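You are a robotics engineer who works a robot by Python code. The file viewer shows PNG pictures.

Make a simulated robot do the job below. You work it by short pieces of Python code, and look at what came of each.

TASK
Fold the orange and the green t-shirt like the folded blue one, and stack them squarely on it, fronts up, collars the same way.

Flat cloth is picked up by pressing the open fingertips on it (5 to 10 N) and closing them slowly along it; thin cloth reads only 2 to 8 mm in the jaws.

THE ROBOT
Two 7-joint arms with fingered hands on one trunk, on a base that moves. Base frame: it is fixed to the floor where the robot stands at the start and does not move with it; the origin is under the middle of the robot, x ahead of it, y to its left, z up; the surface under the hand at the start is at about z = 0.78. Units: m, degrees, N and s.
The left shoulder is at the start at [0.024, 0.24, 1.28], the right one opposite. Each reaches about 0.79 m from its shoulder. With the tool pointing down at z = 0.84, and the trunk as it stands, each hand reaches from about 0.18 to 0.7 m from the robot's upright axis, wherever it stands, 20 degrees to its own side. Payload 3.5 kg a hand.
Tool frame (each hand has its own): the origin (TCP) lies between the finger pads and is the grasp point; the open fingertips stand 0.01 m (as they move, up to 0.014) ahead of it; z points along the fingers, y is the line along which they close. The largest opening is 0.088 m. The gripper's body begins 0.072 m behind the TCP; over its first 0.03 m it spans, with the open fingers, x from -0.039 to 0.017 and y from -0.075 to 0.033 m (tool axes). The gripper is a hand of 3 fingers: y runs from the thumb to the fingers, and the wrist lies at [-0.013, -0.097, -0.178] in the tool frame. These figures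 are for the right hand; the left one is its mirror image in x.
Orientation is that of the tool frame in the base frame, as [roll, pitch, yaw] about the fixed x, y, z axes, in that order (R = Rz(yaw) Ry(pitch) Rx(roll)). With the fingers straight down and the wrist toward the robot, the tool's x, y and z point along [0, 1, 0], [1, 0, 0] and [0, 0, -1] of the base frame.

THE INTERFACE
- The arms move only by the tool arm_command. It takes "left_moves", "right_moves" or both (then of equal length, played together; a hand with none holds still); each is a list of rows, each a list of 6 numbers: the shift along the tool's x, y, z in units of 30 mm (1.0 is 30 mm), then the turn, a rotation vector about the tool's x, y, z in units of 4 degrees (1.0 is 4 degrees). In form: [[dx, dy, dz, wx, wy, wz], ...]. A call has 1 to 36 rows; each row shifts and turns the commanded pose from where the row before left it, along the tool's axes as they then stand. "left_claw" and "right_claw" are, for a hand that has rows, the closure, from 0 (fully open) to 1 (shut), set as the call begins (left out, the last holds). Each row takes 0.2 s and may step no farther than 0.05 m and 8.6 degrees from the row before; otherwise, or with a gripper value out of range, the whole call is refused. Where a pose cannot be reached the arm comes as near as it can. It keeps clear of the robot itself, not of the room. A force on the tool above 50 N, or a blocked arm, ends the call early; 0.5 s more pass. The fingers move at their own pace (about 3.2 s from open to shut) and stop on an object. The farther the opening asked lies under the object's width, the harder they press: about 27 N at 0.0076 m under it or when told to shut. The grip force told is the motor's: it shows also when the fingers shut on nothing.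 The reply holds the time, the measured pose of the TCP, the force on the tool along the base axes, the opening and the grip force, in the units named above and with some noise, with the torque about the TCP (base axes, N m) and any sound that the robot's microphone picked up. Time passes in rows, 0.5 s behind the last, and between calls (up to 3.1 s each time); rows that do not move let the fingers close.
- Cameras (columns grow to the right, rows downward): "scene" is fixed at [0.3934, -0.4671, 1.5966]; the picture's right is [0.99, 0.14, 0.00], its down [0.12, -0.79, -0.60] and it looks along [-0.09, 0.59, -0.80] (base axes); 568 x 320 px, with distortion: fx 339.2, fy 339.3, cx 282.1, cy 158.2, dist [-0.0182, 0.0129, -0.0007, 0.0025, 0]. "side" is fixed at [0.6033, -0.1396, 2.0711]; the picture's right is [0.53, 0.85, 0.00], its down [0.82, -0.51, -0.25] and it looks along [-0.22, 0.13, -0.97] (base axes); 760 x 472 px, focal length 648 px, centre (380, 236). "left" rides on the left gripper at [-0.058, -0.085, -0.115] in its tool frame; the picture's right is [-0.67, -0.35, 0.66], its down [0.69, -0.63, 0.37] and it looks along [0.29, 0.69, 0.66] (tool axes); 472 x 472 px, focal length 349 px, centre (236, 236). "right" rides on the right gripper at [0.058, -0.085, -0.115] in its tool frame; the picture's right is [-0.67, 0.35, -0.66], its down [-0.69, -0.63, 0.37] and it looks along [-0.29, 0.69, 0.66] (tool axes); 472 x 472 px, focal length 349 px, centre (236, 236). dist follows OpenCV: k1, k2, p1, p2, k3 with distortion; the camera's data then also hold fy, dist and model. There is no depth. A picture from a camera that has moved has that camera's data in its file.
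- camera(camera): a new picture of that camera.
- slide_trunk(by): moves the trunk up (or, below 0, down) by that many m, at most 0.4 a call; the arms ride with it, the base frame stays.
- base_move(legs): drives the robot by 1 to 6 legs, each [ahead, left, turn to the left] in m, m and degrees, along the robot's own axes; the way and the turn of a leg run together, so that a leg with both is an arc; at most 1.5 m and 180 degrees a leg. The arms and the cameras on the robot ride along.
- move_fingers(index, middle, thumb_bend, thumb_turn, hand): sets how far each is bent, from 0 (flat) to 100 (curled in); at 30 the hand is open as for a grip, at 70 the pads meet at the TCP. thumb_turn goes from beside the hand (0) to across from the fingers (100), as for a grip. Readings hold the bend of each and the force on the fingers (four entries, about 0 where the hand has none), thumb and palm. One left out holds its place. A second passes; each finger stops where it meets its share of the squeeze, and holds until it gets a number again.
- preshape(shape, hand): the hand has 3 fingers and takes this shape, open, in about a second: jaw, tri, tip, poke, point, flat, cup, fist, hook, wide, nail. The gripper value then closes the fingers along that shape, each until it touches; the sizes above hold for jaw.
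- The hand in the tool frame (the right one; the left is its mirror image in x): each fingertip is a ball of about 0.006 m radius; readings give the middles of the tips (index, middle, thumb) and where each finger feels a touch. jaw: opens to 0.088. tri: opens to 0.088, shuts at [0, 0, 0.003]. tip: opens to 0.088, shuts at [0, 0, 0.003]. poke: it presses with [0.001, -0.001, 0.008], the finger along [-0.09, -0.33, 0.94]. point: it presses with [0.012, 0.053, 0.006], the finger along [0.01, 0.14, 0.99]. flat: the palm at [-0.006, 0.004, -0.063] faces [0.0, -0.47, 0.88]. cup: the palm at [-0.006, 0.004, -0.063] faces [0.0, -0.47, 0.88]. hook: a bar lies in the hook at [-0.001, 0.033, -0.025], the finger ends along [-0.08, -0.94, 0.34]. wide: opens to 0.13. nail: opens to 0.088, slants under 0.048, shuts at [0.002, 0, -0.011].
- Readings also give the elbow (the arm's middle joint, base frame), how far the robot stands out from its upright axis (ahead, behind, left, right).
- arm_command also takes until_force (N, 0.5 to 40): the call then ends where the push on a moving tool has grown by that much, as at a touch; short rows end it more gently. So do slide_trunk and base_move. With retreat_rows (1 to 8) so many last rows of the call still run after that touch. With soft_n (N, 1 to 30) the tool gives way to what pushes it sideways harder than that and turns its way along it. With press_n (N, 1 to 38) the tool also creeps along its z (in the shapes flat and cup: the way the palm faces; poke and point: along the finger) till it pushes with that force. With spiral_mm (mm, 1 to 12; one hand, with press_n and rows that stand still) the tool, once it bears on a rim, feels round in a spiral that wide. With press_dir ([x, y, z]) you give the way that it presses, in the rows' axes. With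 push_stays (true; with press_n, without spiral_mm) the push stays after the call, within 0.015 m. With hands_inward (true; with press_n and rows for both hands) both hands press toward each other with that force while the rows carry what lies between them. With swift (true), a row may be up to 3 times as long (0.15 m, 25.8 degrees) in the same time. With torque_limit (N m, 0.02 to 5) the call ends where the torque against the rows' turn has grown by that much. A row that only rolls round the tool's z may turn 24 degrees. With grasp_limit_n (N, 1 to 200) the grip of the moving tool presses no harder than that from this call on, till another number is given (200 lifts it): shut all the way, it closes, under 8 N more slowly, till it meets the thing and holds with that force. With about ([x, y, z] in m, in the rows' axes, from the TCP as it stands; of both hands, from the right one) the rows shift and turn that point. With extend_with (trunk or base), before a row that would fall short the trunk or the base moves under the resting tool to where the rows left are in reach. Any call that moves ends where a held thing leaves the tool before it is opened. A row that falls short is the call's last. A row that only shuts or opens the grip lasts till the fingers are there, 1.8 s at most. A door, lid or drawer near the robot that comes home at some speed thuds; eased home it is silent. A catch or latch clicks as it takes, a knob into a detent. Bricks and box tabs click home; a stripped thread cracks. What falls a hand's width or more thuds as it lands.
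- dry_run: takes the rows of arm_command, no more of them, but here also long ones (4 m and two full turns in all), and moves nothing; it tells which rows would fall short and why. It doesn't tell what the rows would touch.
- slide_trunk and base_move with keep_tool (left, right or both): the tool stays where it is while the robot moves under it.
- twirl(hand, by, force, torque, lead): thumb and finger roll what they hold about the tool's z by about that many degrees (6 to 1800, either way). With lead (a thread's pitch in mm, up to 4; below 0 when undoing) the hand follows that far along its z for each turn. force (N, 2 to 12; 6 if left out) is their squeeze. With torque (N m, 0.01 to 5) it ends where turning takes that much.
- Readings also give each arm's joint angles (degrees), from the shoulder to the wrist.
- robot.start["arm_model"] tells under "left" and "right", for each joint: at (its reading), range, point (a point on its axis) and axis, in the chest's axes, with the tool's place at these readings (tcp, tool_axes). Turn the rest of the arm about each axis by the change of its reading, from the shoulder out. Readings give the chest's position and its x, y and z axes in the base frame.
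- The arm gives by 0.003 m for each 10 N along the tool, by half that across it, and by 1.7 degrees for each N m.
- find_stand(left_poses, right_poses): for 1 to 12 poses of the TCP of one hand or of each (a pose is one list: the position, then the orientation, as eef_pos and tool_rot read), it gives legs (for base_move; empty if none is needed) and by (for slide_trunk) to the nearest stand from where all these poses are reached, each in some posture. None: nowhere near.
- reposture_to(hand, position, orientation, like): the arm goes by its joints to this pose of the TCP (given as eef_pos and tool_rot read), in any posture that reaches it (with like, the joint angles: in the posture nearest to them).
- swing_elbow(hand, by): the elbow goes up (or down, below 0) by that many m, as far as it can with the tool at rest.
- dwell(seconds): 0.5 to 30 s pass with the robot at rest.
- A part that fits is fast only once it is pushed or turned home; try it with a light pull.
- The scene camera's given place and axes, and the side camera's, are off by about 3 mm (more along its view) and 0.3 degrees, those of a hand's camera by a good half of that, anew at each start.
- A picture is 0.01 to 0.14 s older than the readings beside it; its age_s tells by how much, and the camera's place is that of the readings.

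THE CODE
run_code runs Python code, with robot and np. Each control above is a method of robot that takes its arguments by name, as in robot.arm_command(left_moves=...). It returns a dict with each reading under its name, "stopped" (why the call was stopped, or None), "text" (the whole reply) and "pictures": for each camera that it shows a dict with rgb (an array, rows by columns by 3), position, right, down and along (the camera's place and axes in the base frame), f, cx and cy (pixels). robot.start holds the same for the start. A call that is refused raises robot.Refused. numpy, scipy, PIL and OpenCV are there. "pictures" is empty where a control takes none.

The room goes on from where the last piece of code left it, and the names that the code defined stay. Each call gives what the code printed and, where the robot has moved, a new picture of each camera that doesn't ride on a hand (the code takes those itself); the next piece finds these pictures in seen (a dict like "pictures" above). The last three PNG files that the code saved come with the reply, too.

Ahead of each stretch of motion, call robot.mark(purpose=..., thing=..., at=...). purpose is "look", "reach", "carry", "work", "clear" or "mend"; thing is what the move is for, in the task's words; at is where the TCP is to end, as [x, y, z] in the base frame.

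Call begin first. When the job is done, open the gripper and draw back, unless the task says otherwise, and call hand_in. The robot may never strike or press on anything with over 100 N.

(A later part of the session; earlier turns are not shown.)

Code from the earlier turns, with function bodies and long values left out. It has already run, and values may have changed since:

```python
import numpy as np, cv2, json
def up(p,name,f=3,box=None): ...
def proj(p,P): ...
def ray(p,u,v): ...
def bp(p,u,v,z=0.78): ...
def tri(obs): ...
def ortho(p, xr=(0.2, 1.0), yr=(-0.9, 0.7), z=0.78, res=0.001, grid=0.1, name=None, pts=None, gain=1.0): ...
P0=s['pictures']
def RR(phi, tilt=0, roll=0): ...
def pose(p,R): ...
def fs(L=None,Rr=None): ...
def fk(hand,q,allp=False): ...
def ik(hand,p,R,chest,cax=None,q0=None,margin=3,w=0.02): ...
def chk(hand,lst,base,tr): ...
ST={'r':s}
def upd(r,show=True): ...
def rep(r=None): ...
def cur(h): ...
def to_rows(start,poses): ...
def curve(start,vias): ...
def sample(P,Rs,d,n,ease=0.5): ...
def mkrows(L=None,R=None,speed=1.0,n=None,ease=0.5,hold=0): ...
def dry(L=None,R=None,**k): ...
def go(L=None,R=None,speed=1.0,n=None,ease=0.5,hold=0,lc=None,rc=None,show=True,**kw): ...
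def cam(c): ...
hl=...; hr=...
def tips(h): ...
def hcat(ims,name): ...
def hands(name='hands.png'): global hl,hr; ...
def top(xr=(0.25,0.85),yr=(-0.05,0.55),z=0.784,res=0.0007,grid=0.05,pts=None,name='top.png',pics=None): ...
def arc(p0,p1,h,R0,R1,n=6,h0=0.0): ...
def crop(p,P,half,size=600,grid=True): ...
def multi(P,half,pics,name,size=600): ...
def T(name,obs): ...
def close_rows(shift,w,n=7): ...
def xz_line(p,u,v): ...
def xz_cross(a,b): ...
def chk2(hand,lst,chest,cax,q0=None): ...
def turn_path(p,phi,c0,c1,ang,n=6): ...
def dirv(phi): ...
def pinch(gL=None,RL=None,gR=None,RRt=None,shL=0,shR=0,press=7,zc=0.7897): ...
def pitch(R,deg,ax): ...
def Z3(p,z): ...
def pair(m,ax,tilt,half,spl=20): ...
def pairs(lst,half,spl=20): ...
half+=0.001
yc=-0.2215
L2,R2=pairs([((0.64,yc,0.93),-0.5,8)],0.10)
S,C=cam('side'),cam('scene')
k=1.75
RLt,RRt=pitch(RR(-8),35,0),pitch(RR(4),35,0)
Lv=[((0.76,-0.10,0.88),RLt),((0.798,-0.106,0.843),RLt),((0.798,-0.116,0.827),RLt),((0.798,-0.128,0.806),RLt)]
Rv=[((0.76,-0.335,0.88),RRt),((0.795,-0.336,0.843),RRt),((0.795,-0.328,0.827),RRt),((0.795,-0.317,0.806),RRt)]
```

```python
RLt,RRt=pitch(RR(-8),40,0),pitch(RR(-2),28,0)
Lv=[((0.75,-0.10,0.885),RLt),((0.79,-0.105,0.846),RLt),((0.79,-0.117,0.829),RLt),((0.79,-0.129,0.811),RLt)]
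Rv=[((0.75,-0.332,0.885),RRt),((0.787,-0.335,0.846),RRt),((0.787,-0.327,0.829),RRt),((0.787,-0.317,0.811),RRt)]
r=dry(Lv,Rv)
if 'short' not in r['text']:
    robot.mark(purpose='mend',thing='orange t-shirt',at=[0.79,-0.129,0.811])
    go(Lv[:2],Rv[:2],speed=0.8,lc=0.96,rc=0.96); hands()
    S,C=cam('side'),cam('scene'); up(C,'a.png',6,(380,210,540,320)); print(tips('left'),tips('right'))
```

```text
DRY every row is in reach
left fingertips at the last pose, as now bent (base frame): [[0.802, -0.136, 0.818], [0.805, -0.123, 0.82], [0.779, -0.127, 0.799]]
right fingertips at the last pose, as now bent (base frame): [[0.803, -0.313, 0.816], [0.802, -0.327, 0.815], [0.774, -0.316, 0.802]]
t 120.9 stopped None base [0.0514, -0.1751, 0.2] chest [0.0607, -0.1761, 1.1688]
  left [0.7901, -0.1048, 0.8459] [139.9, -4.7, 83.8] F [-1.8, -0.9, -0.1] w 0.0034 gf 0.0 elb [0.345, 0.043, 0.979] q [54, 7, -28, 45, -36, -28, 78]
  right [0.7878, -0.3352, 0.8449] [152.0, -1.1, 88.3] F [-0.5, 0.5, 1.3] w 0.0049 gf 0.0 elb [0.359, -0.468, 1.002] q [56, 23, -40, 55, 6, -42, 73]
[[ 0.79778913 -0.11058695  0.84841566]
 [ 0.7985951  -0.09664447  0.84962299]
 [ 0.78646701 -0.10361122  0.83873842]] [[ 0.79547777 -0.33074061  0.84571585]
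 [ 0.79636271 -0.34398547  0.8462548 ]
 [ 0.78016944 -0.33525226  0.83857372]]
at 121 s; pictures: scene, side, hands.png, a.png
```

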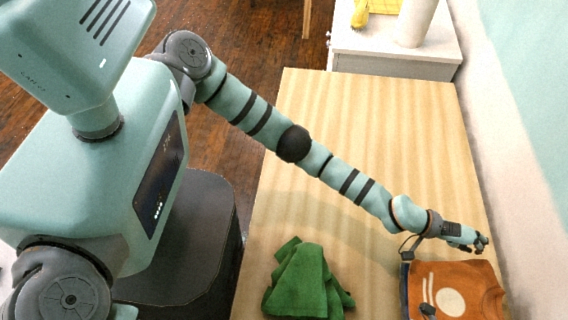

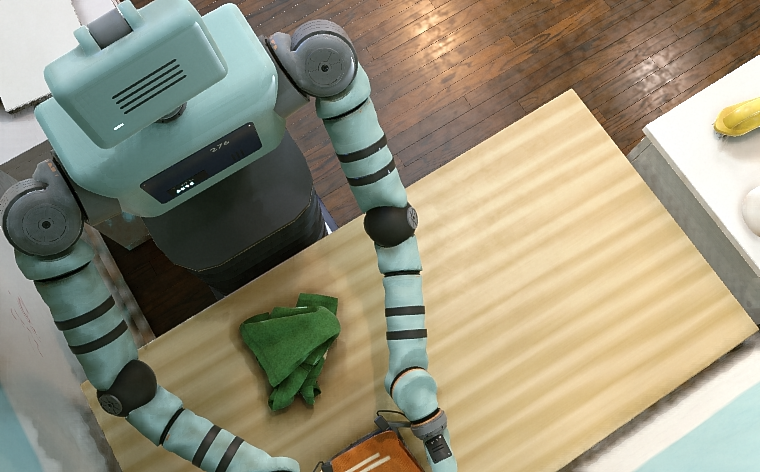

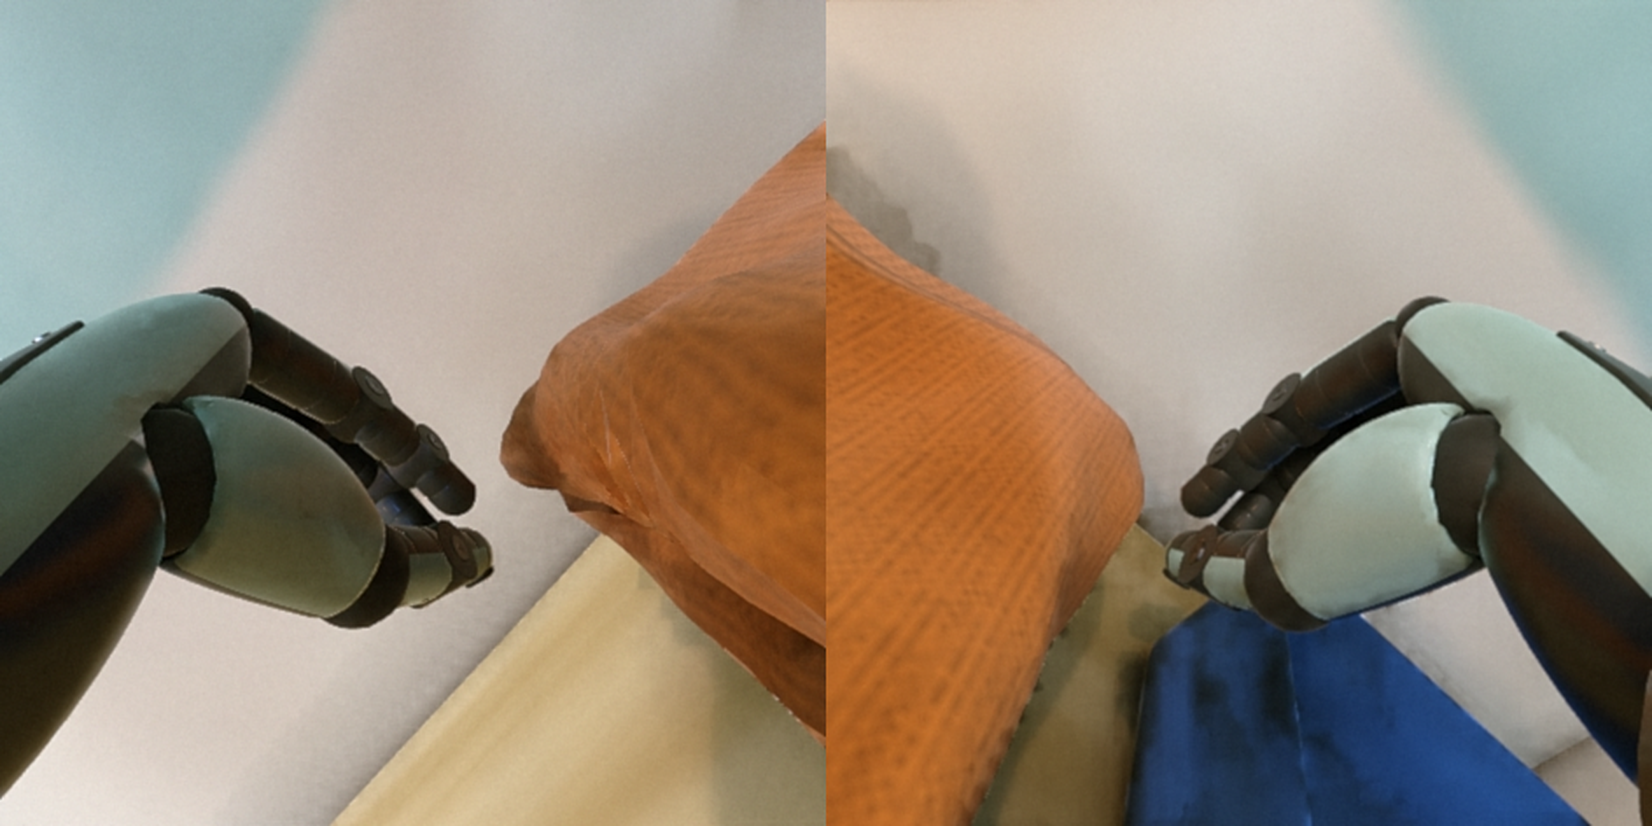

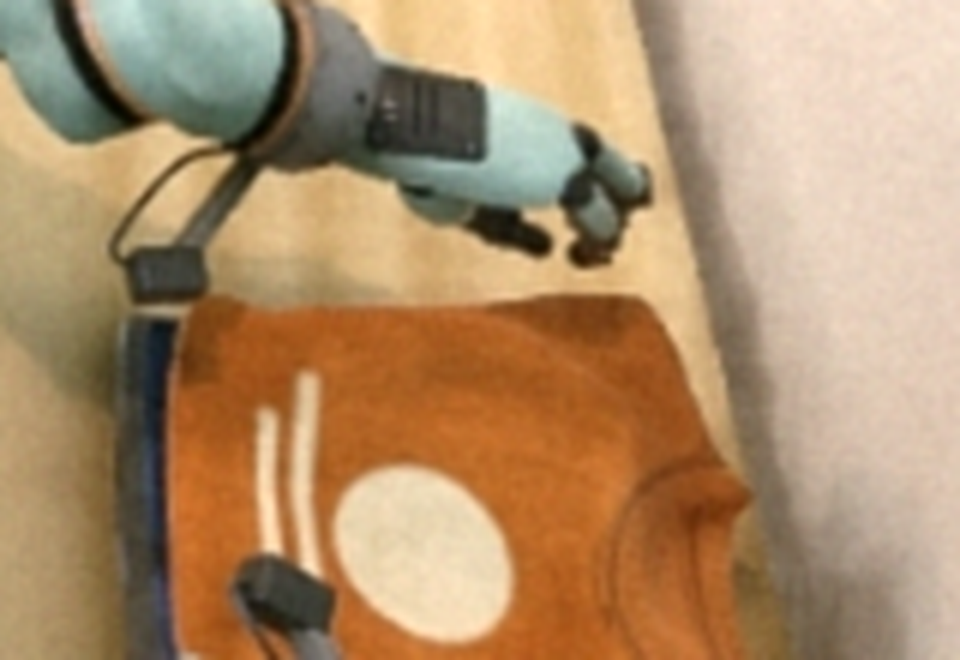

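```python
print(hl['position'],hr['position'])
RLt=pitch(RR(-10),31,0)
Lv=[((0.788,-0.117,0.833),pitch(RR(-9),35,0)),((0.786,-0.131,0.816),RLt)]
Rv=[((0.787,-0.327,0.830),RRt),((0.787,-0.317,0.813),RRt)]
print(np.array(Lv[-1][0])+RLt.apply([-0.058,-0.085,-0.115]),np.array(Rv[-1][0])+RRt.apply([0.058,-0.085,-0.115]))
r=dry(Lv,Rv,n=6)
if 'short' not in r['text']:
    go(Lv,Rv,n=6); hands()
    S,C=cam('side'),cam('scene'); up(C,'a.png',6,(380,210,540,320)); print(tips('left'),tips('right'))
```

```text
[ 0.6447 -0.1496  0.8744] [ 0.66   -0.2748  0.9083]
[ 0.64638525 -0.17335875  0.86627384] [ 0.65979318 -0.25606887  0.87560849]
DRY every row is in reach
left fingertips at the last pose, as now bent (base frame): [[0.793, -0.138, 0.817], [0.795, -0.124, 0.818], [0.781, -0.13, 0.81]]
right fingertips at the last pose, as now bent (base frame): [[0.795, -0.312, 0.815], [0.795, -0.326, 0.815], [0.779, -0.317, 0.808]]
t 122.6 stopped None base [0.0514, -0.175, 0.2] chest [0.0583, -0.1754, 1.1691]
  left [0.7862, -0.1273, 0.8198] [149.2, -5.4, 81.7] F [-1.2, 9.2, 11.2] w 0.0039 gf 0.0 elb [0.361, 0.015, 1.007] q [61, 3, -30, 32, -21, -27, 67]
  right [0.7863, -0.3182, 0.8143] [151.8, -0.9, 88.0] F [0.6, -7.3, 5.4] w 0.0047 gf 0.0 elb [0.359, -0.439, 0.997] q [57, 17, -40, 45, -4, -37, 78]
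[[ 0.79441374 -0.13340552  0.82122725]
 [ 0.79537541 -0.11944439  0.82237706]
 [ 0.78151307 -0.12579656  0.81334459]] [[ 0.79613603 -0.31398004  0.81684056]
 [ 0.79481139 -0.3270257   0.81571533]
 [ 0.77869061 -0.31823472  0.80794815]]
at 123 s; pictures: scene, side, hands.png, a.png
```

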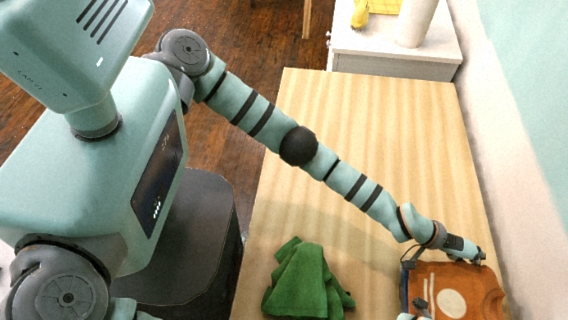

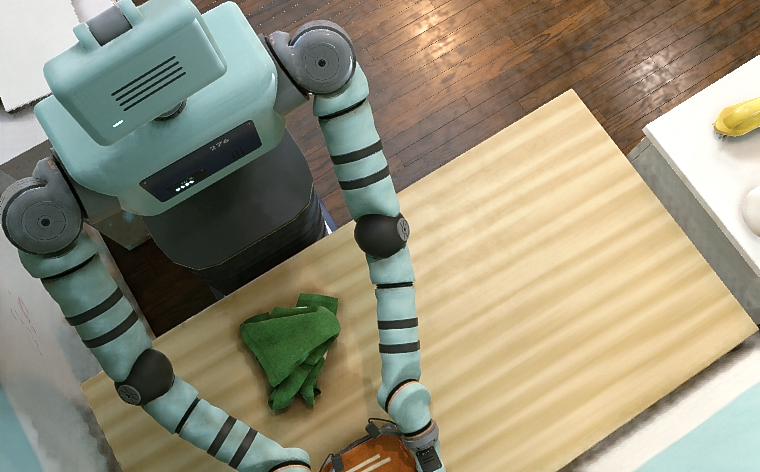

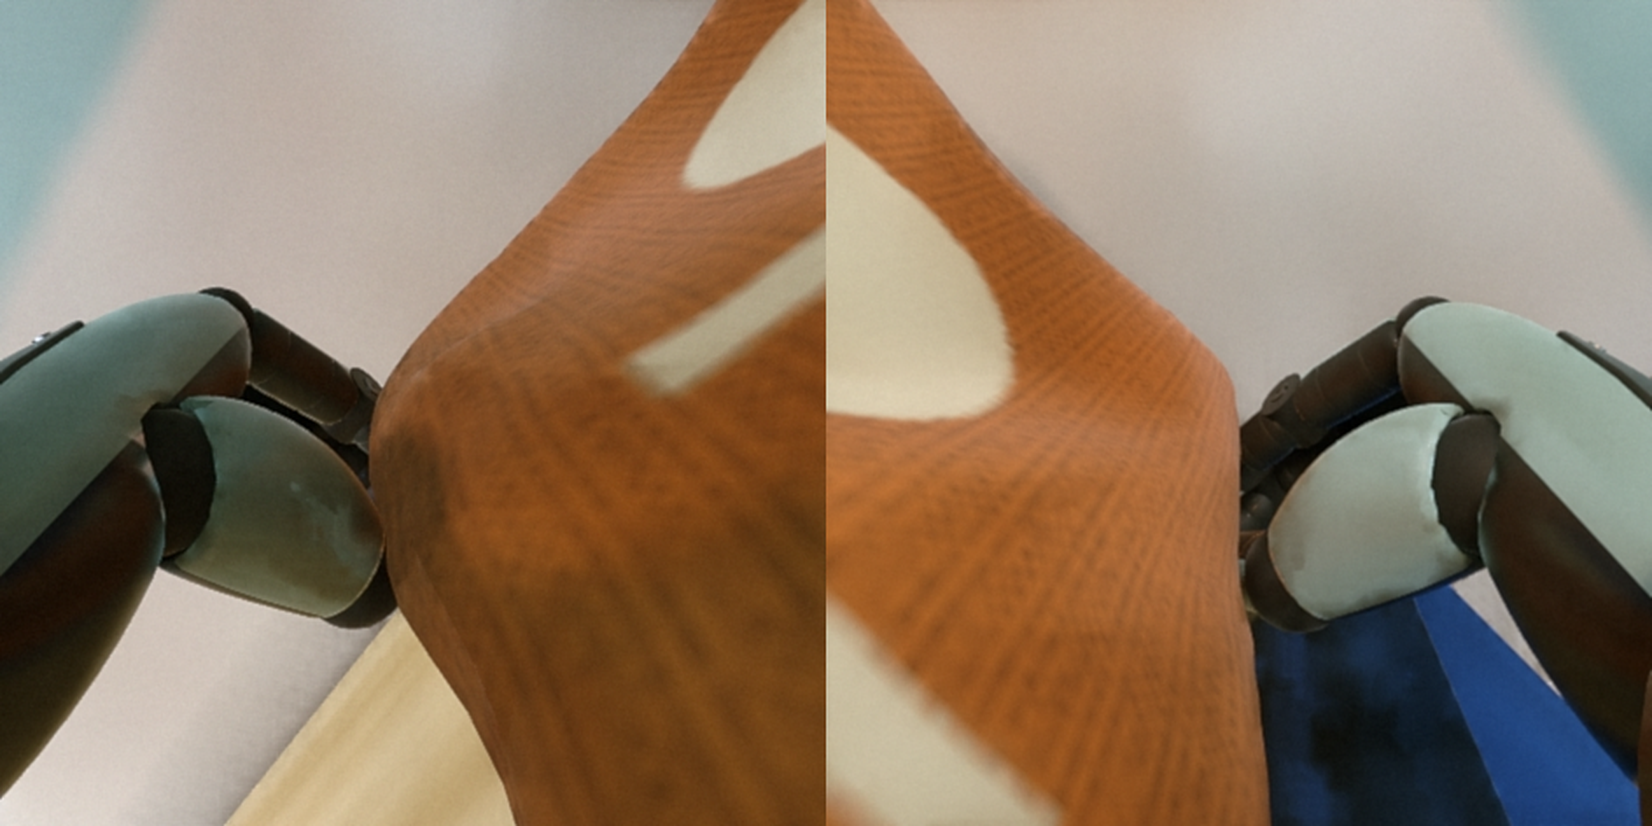

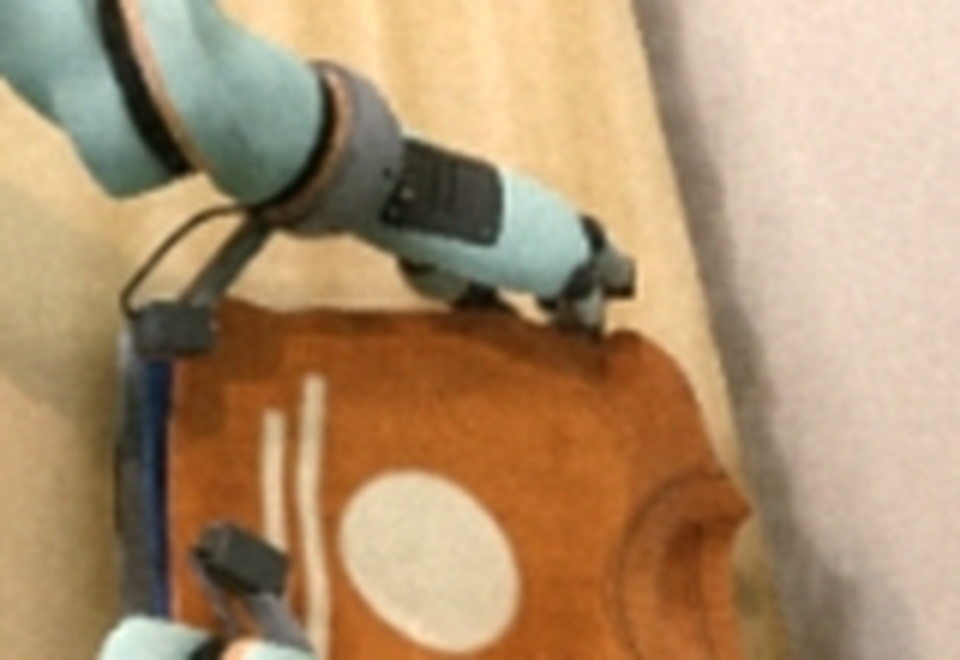

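```python
robot.mark(purpose='clear',thing='orange t-shirt',at=[0.66,-0.12,0.96])
Lv=[((0.785,-0.108,0.822),RLt),((0.76,-0.10,0.87),pitch(RR(-12),25,0)),((0.67,-0.105,0.955),pitch(RR(-20),5,0))]
Rv=[((0.785,-0.331,0.82),RRt),((0.76,-0.332,0.87),pitch(RR(0),24,0)),((0.68,-0.30,0.955),pitch(RR(5),5,0))]
go(Lv,Rv,speed=0.8); hands()
S,C=cam('side'),cam('scene')
hcat([ortho(p,(0.6,0.88),(-0.35,-0.09),z=0.84,res=0.00055,grid=0.02,gain=1.2) for p in (C,hl,hr)],'b.png')
```

```text
t 125.2 stopped None base [0.0514, -0.1751, 0.2] chest [0.0608, -0.1759, 1.1682]
  left [0.6704, -0.1085, 0.952] [175.5, -1.6, 69.7] F [-2.0, 1.0, -0.4] w 0.0036 gf 0.1 elb [0.364, 0.106, 1.009] q [58, 20, -26, 85, 56, -96, 50]
  right [0.6809, -0.2988, 0.9546] [175.1, 0.5, 95.3] F [0.0, 0.1, 0.6] w 0.0052 gf 0.1 elb [0.368, -0.507, 1.036] q [60, 32, -34, 88, 58, -96, 69]
at 125 s; pictures: scene, side, hands.png, b.png
```

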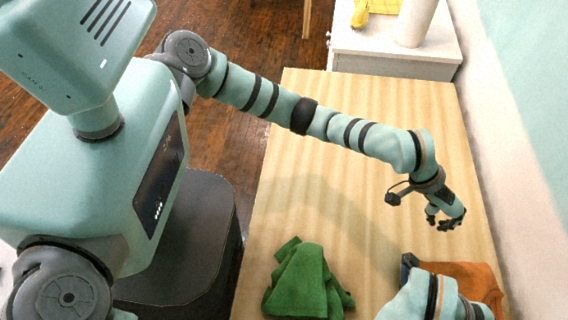

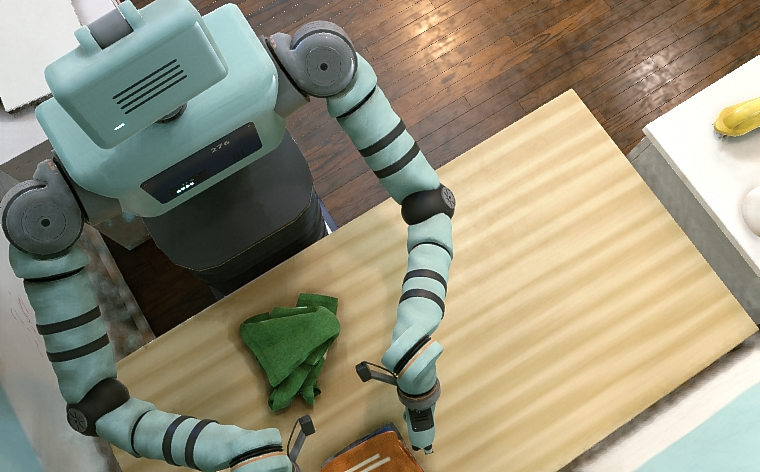

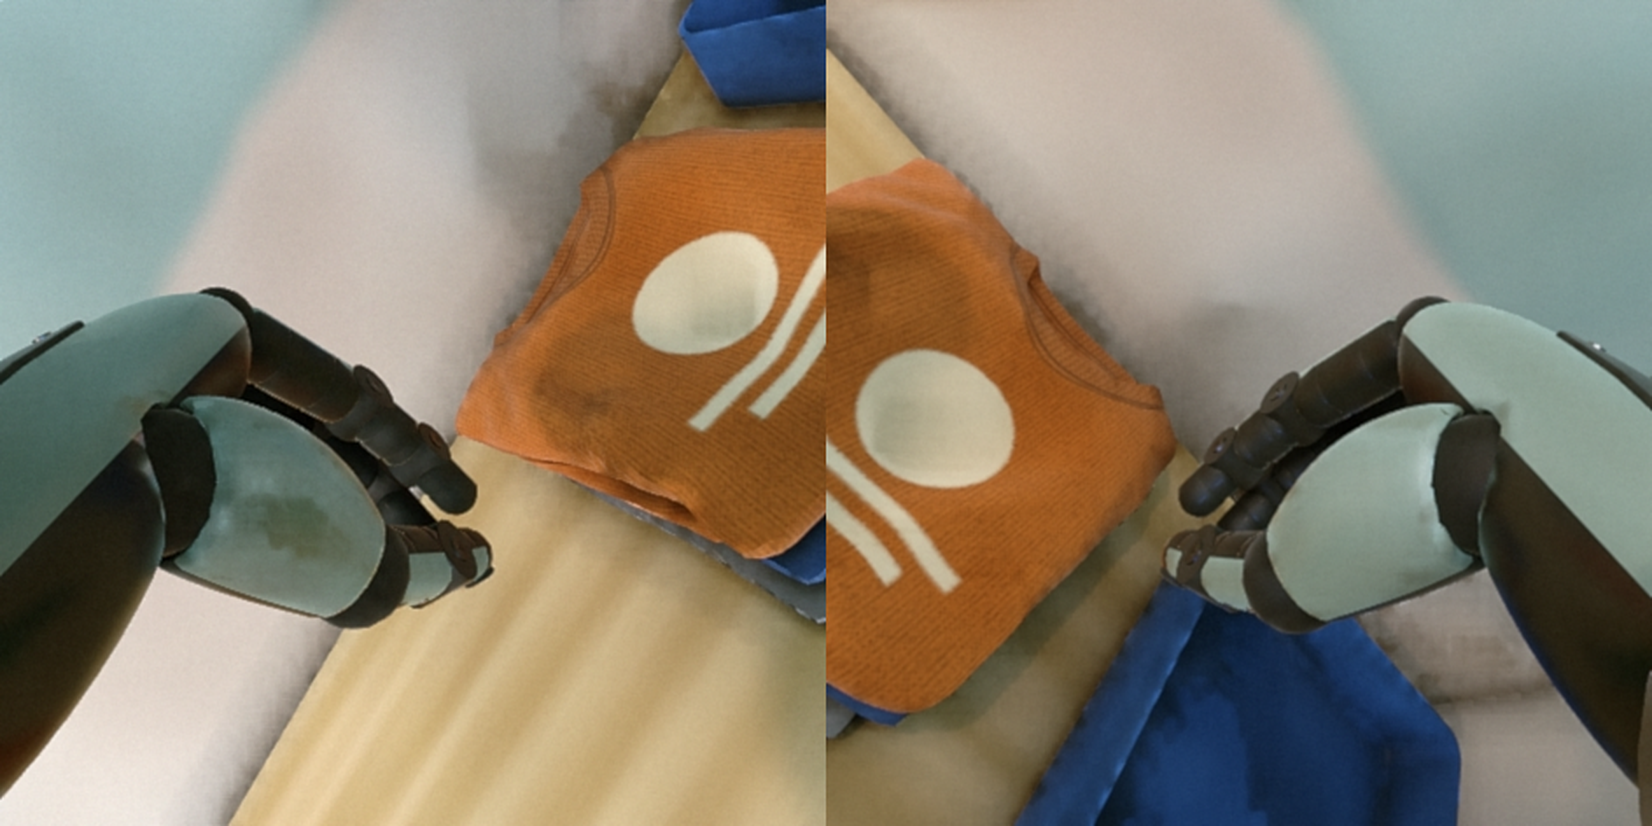

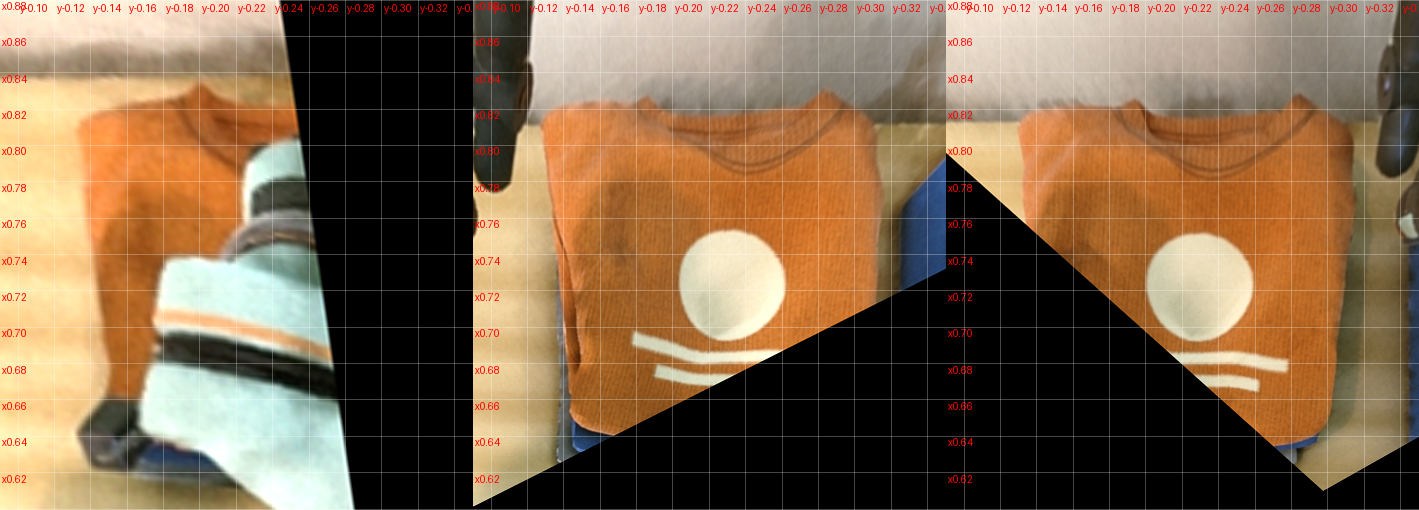

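```python
def avg(c,n=4):
    ps=[cam(c) for _ in range(n)]; p=dict(ps[0]); p['rgb']=np.mean([q['rgb'] for q in ps],0).astype(np.uint8); return p
def bright(p,g=0.6):
    q=dict(p); q['rgb']=(255*(p['rgb']/255.)**g).astype(np.uint8); return q
S,C=avg('side'),avg('scene')
crop(bright(S),(0.42,-0.21,0.81),0.135,1100,grid=True).save('a.png')
crop(bright(C),(0.42,-0.21,0.81),0.135,1000,grid=True).save('b.png')
ortho(bright(S),(0.28,0.58),(-0.36,-0.06),z=0.81,res=0.0003,grid=0.02,name='c.png')
print(ST['r']['t'])
```

```text
125.2
at 125 s; pictures: a.png, b.png, c.png
```

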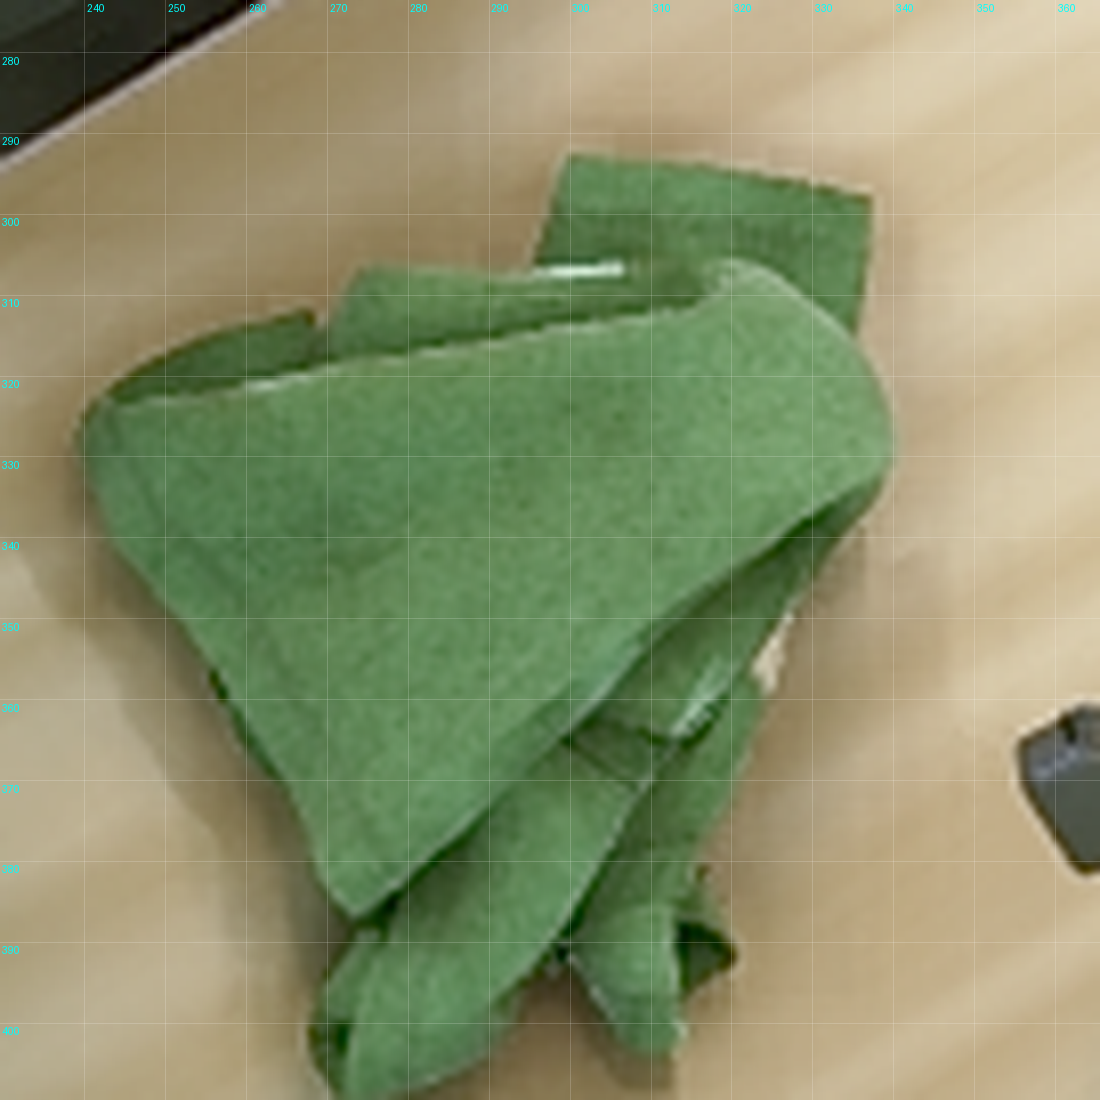

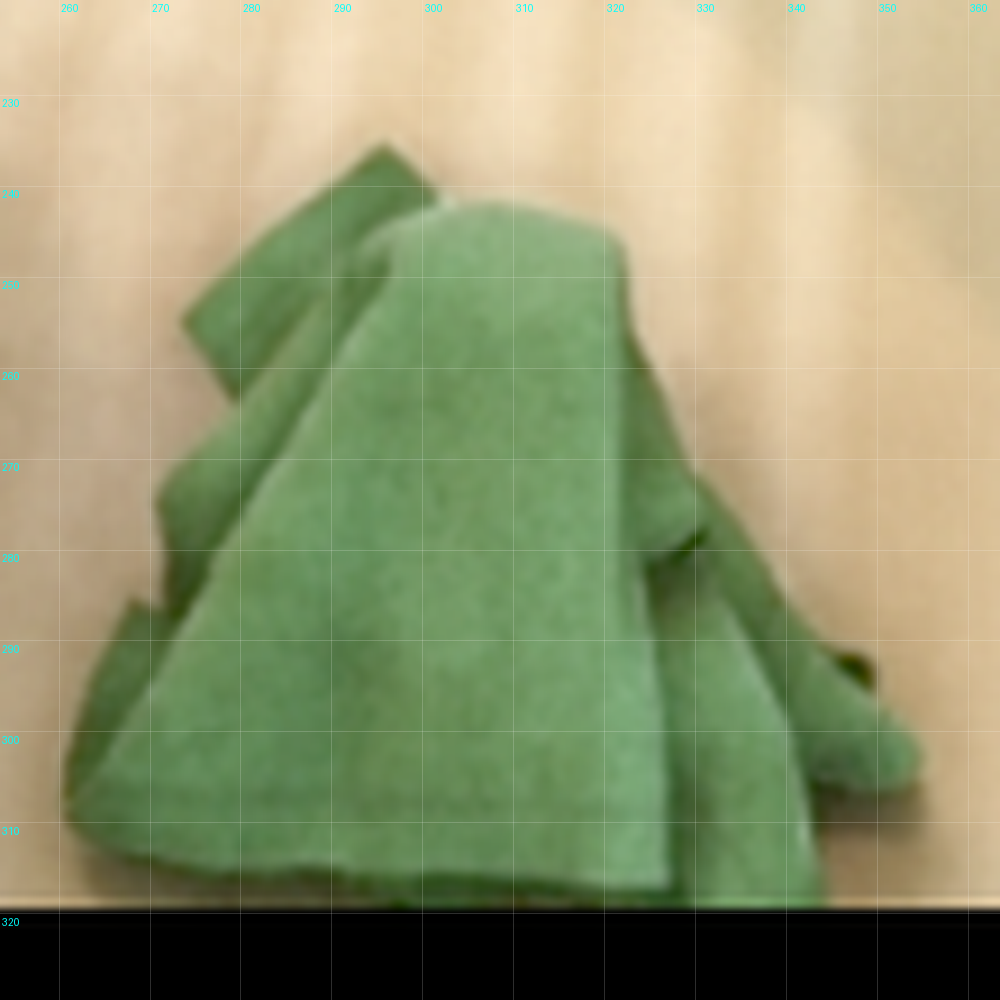

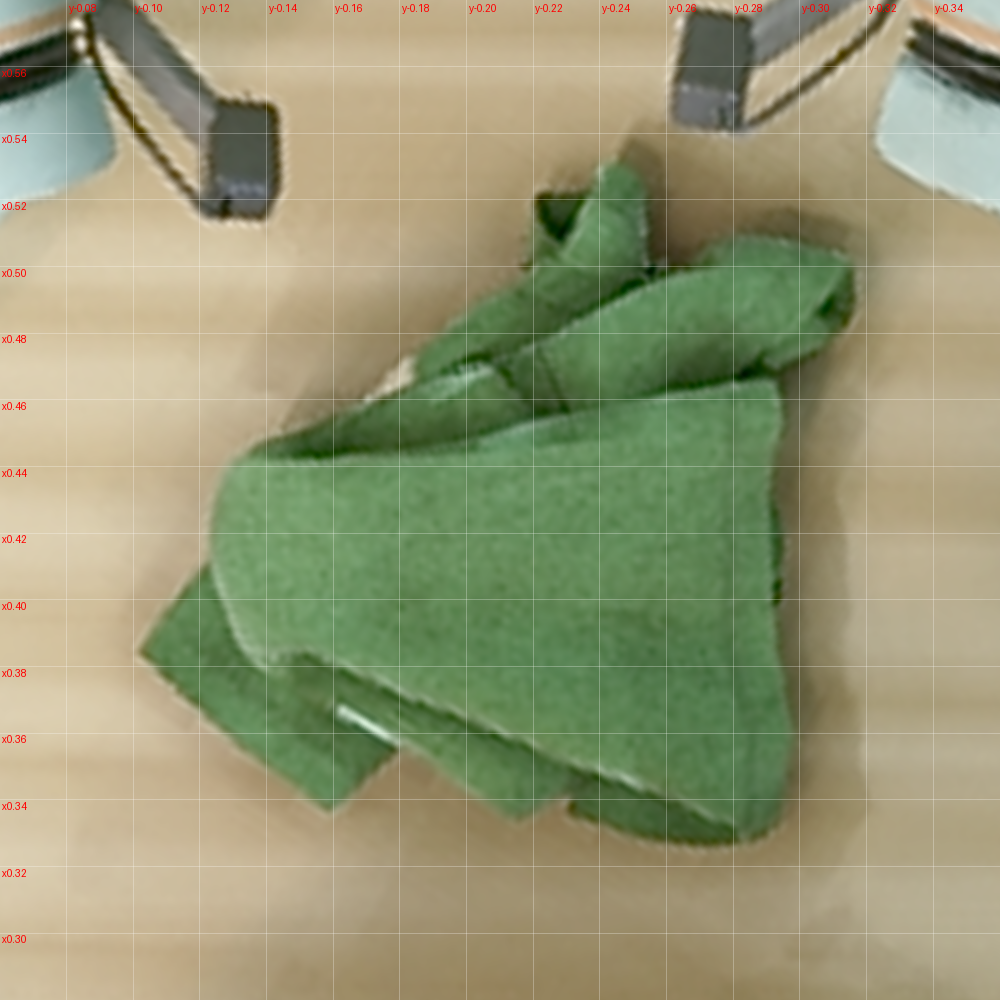

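```python
robot.mark(purpose='reach',thing='green t-shirt',at=[0.45,-0.30,0.90])
upd(robot.base_move(legs=[[0.0,0.16,-0.2]]),False)
Lv=[((0.50,-0.075,0.93),RR(-80))]; Rv=[((0.455,-0.305,0.91),RR(70))]
r=dry(Lv,Rv)
if 'short' not in r['text']:
    go(Lv,Rv,lc=0.65,rc=0.65)
    hl,hr=avg('left',2),avg('right',2); up(bright(hl),'a.png',2.4); up(bright(hr),'b.png',2.4); print(ST['r']['stands out'])
```

```text
DRY every row is in reach
left fingertips at the last pose, as now bent (base frame): [[0.496, -0.084, 0.927], [0.511, -0.081, 0.927], [0.499, -0.067, 0.927]]
right fingertips at the last pose, as now bent (base frame): [[0.452, -0.296, 0.907], [0.466, -0.301, 0.907], [0.451, -0.314, 0.908]]
t 130.5 stopped None base [0.054, -0.0181, 0.2] chest [0.0592, -0.0189, 1.1676]
  left [0.5, -0.0759, 0.9302] [-180.0, -0.3, 9.9] F [-0.7, 2.3, 1.4] w 0.0299 gf 0.0 elb [0.353, 0.243, 0.989] q [56, 16, -36, 97, 89, -100, 15]
  right [0.4544, -0.3052, 0.9096] [179.8, 0.0, 159.9] F [-2.0, 0.5, 2.0] w 0.0315 gf 0.1 elb [0.176, -0.528, 1.051] q [17, 68, -10, 115, 117, -83, -16]
[0.5, 0.24, 0.32, 0.59]
at 131 s; pictures: scene, side, a.png, b.png
```

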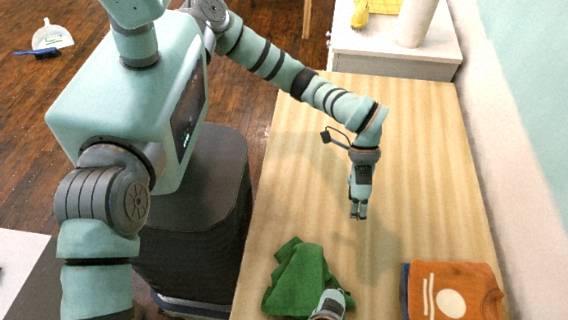

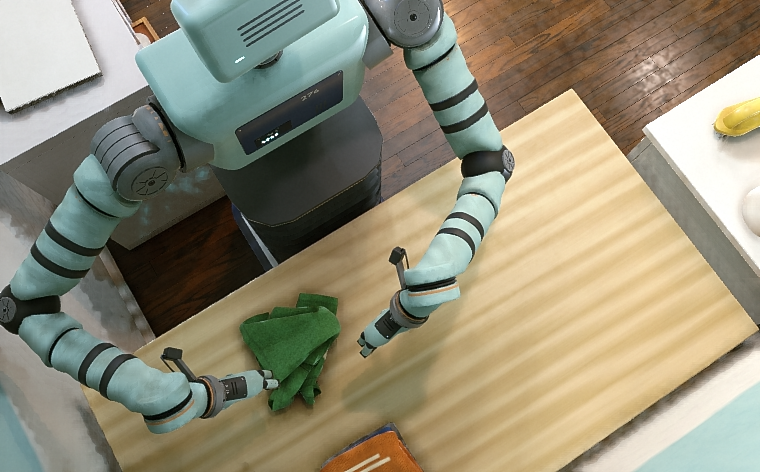

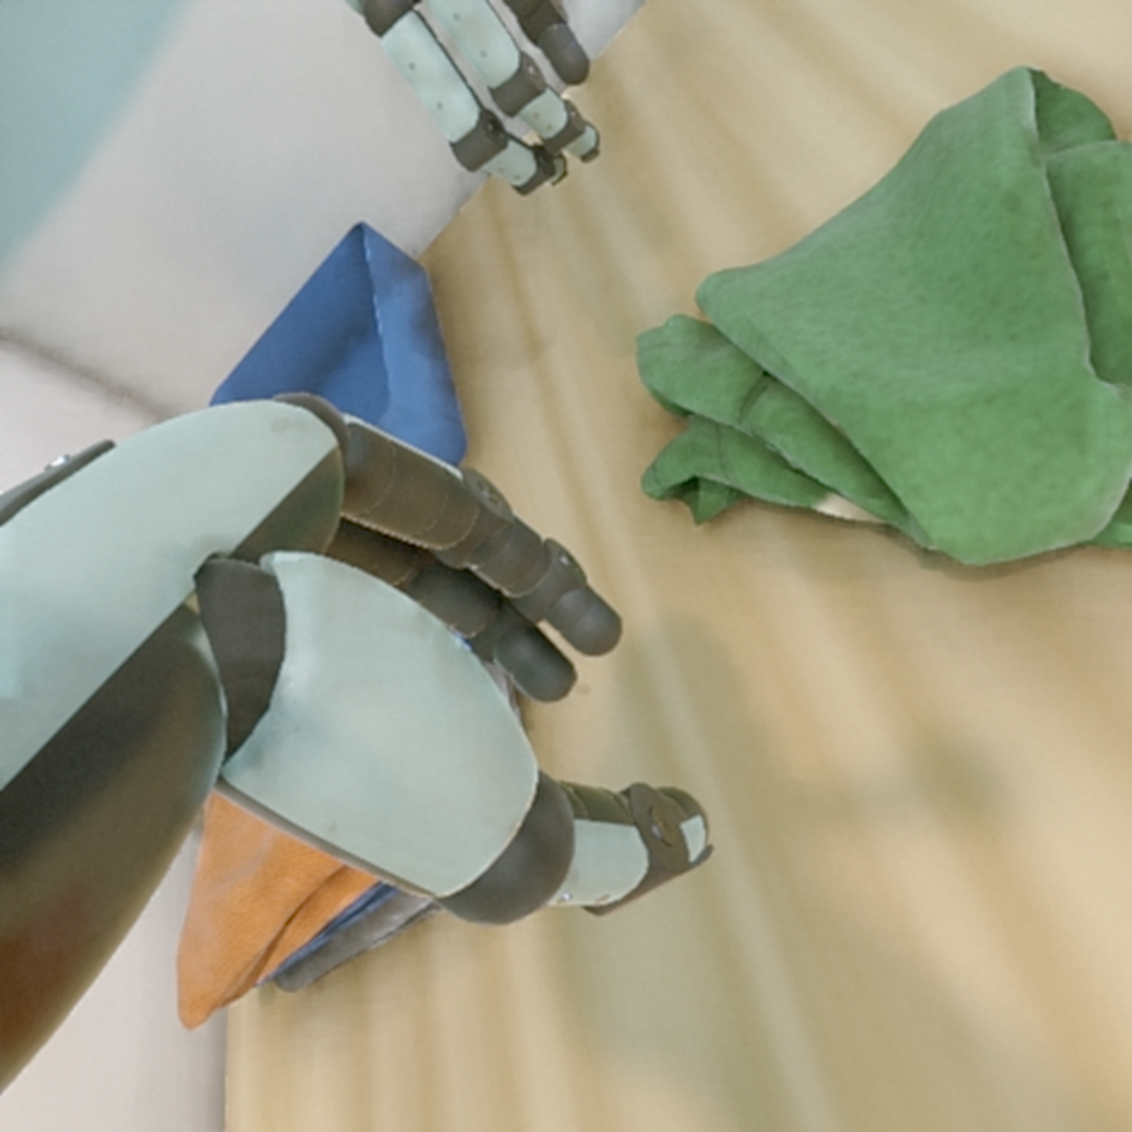

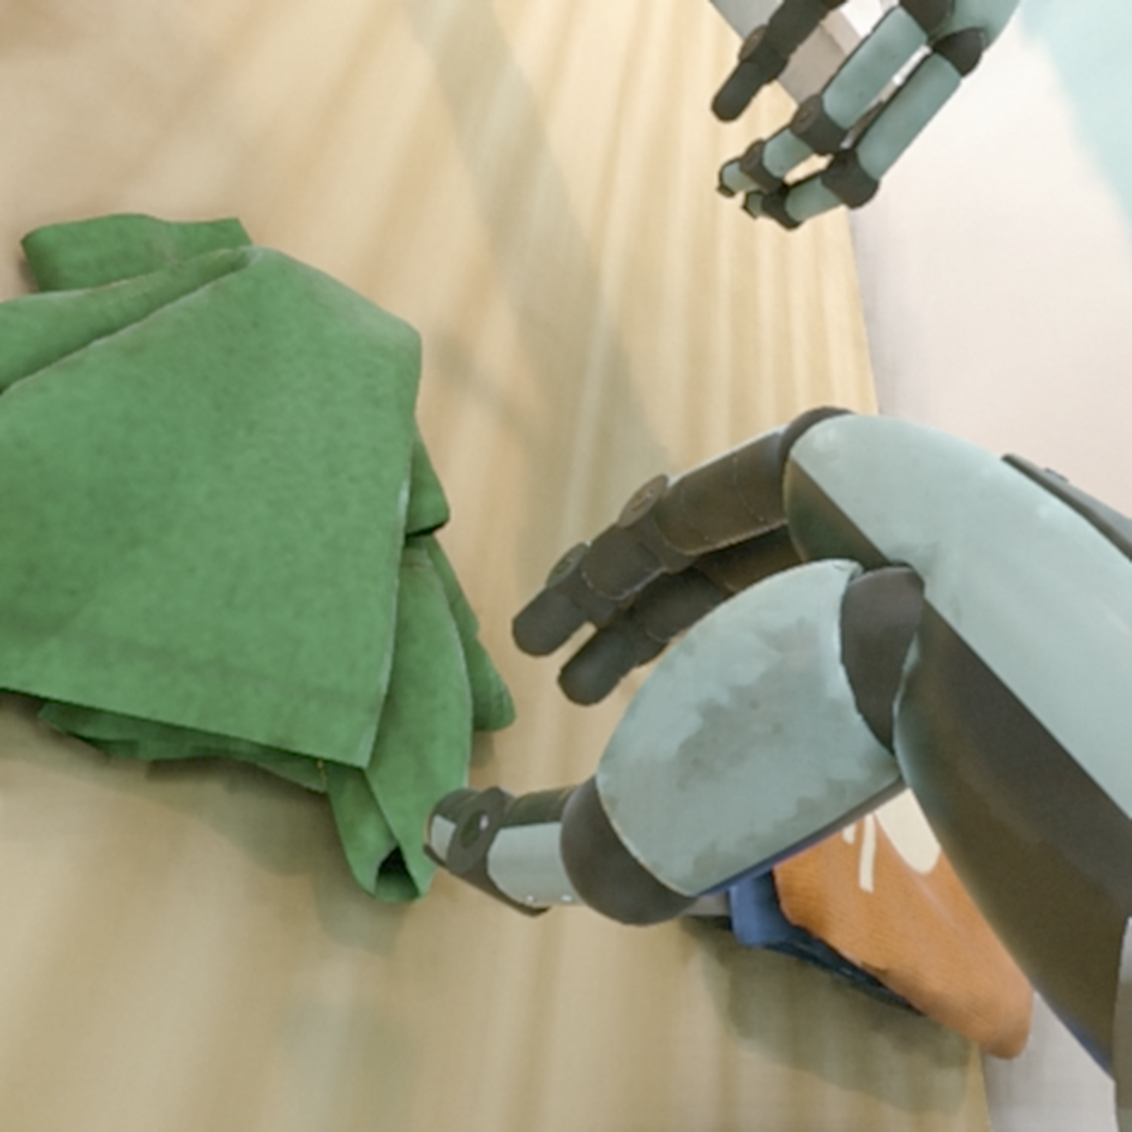

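```python
def enh(p,sig=6,g=3.0):
    im=p['rgb'].astype(np.float32); G=im[...,1]+0.5*im[...,0]+1
    m=((im[...,1]>im[...,0]*1.12)&(im[...,1]>im[...,2]*1.25)).astype(np.float32)
    m=cv2.morphologyEx(m,cv2.MORPH_CLOSE,np.ones((3,3)))
    Gs=cv2.GaussianBlur(G,(0,0),0.6)
    B=cv2.GaussianBlur(G*m,(0,0),sig)/(cv2.GaussianBlur(m,(0,0),sig)+1e-3)
    v=np.clip(150+150*g*(Gs/(B+1)-1),0,255)
    out=np.where(m[...,None]>0,np.stack([v*0.8,v,v*0.8],-1),im*0.7)
    q=dict(p); q['rgb']=out.astype(np.uint8); return q
hl,hr=avg('left',6),avg('right',6); S=avg('side',8)
crop(enh(hr,6,2.5),(0.44,-0.22,0.81),0.115,1100).save('a.png')
crop(enh(hl,6,2.5),(0.44,-0.22,0.81),0.115,1100).save('b.png')
crop(enh(S,4,2.5),(0.43,-0.21,0.81),0.135,1000).save('c.png')
```

```text
at 131 s; pictures: a.png, b.png, c.png
```

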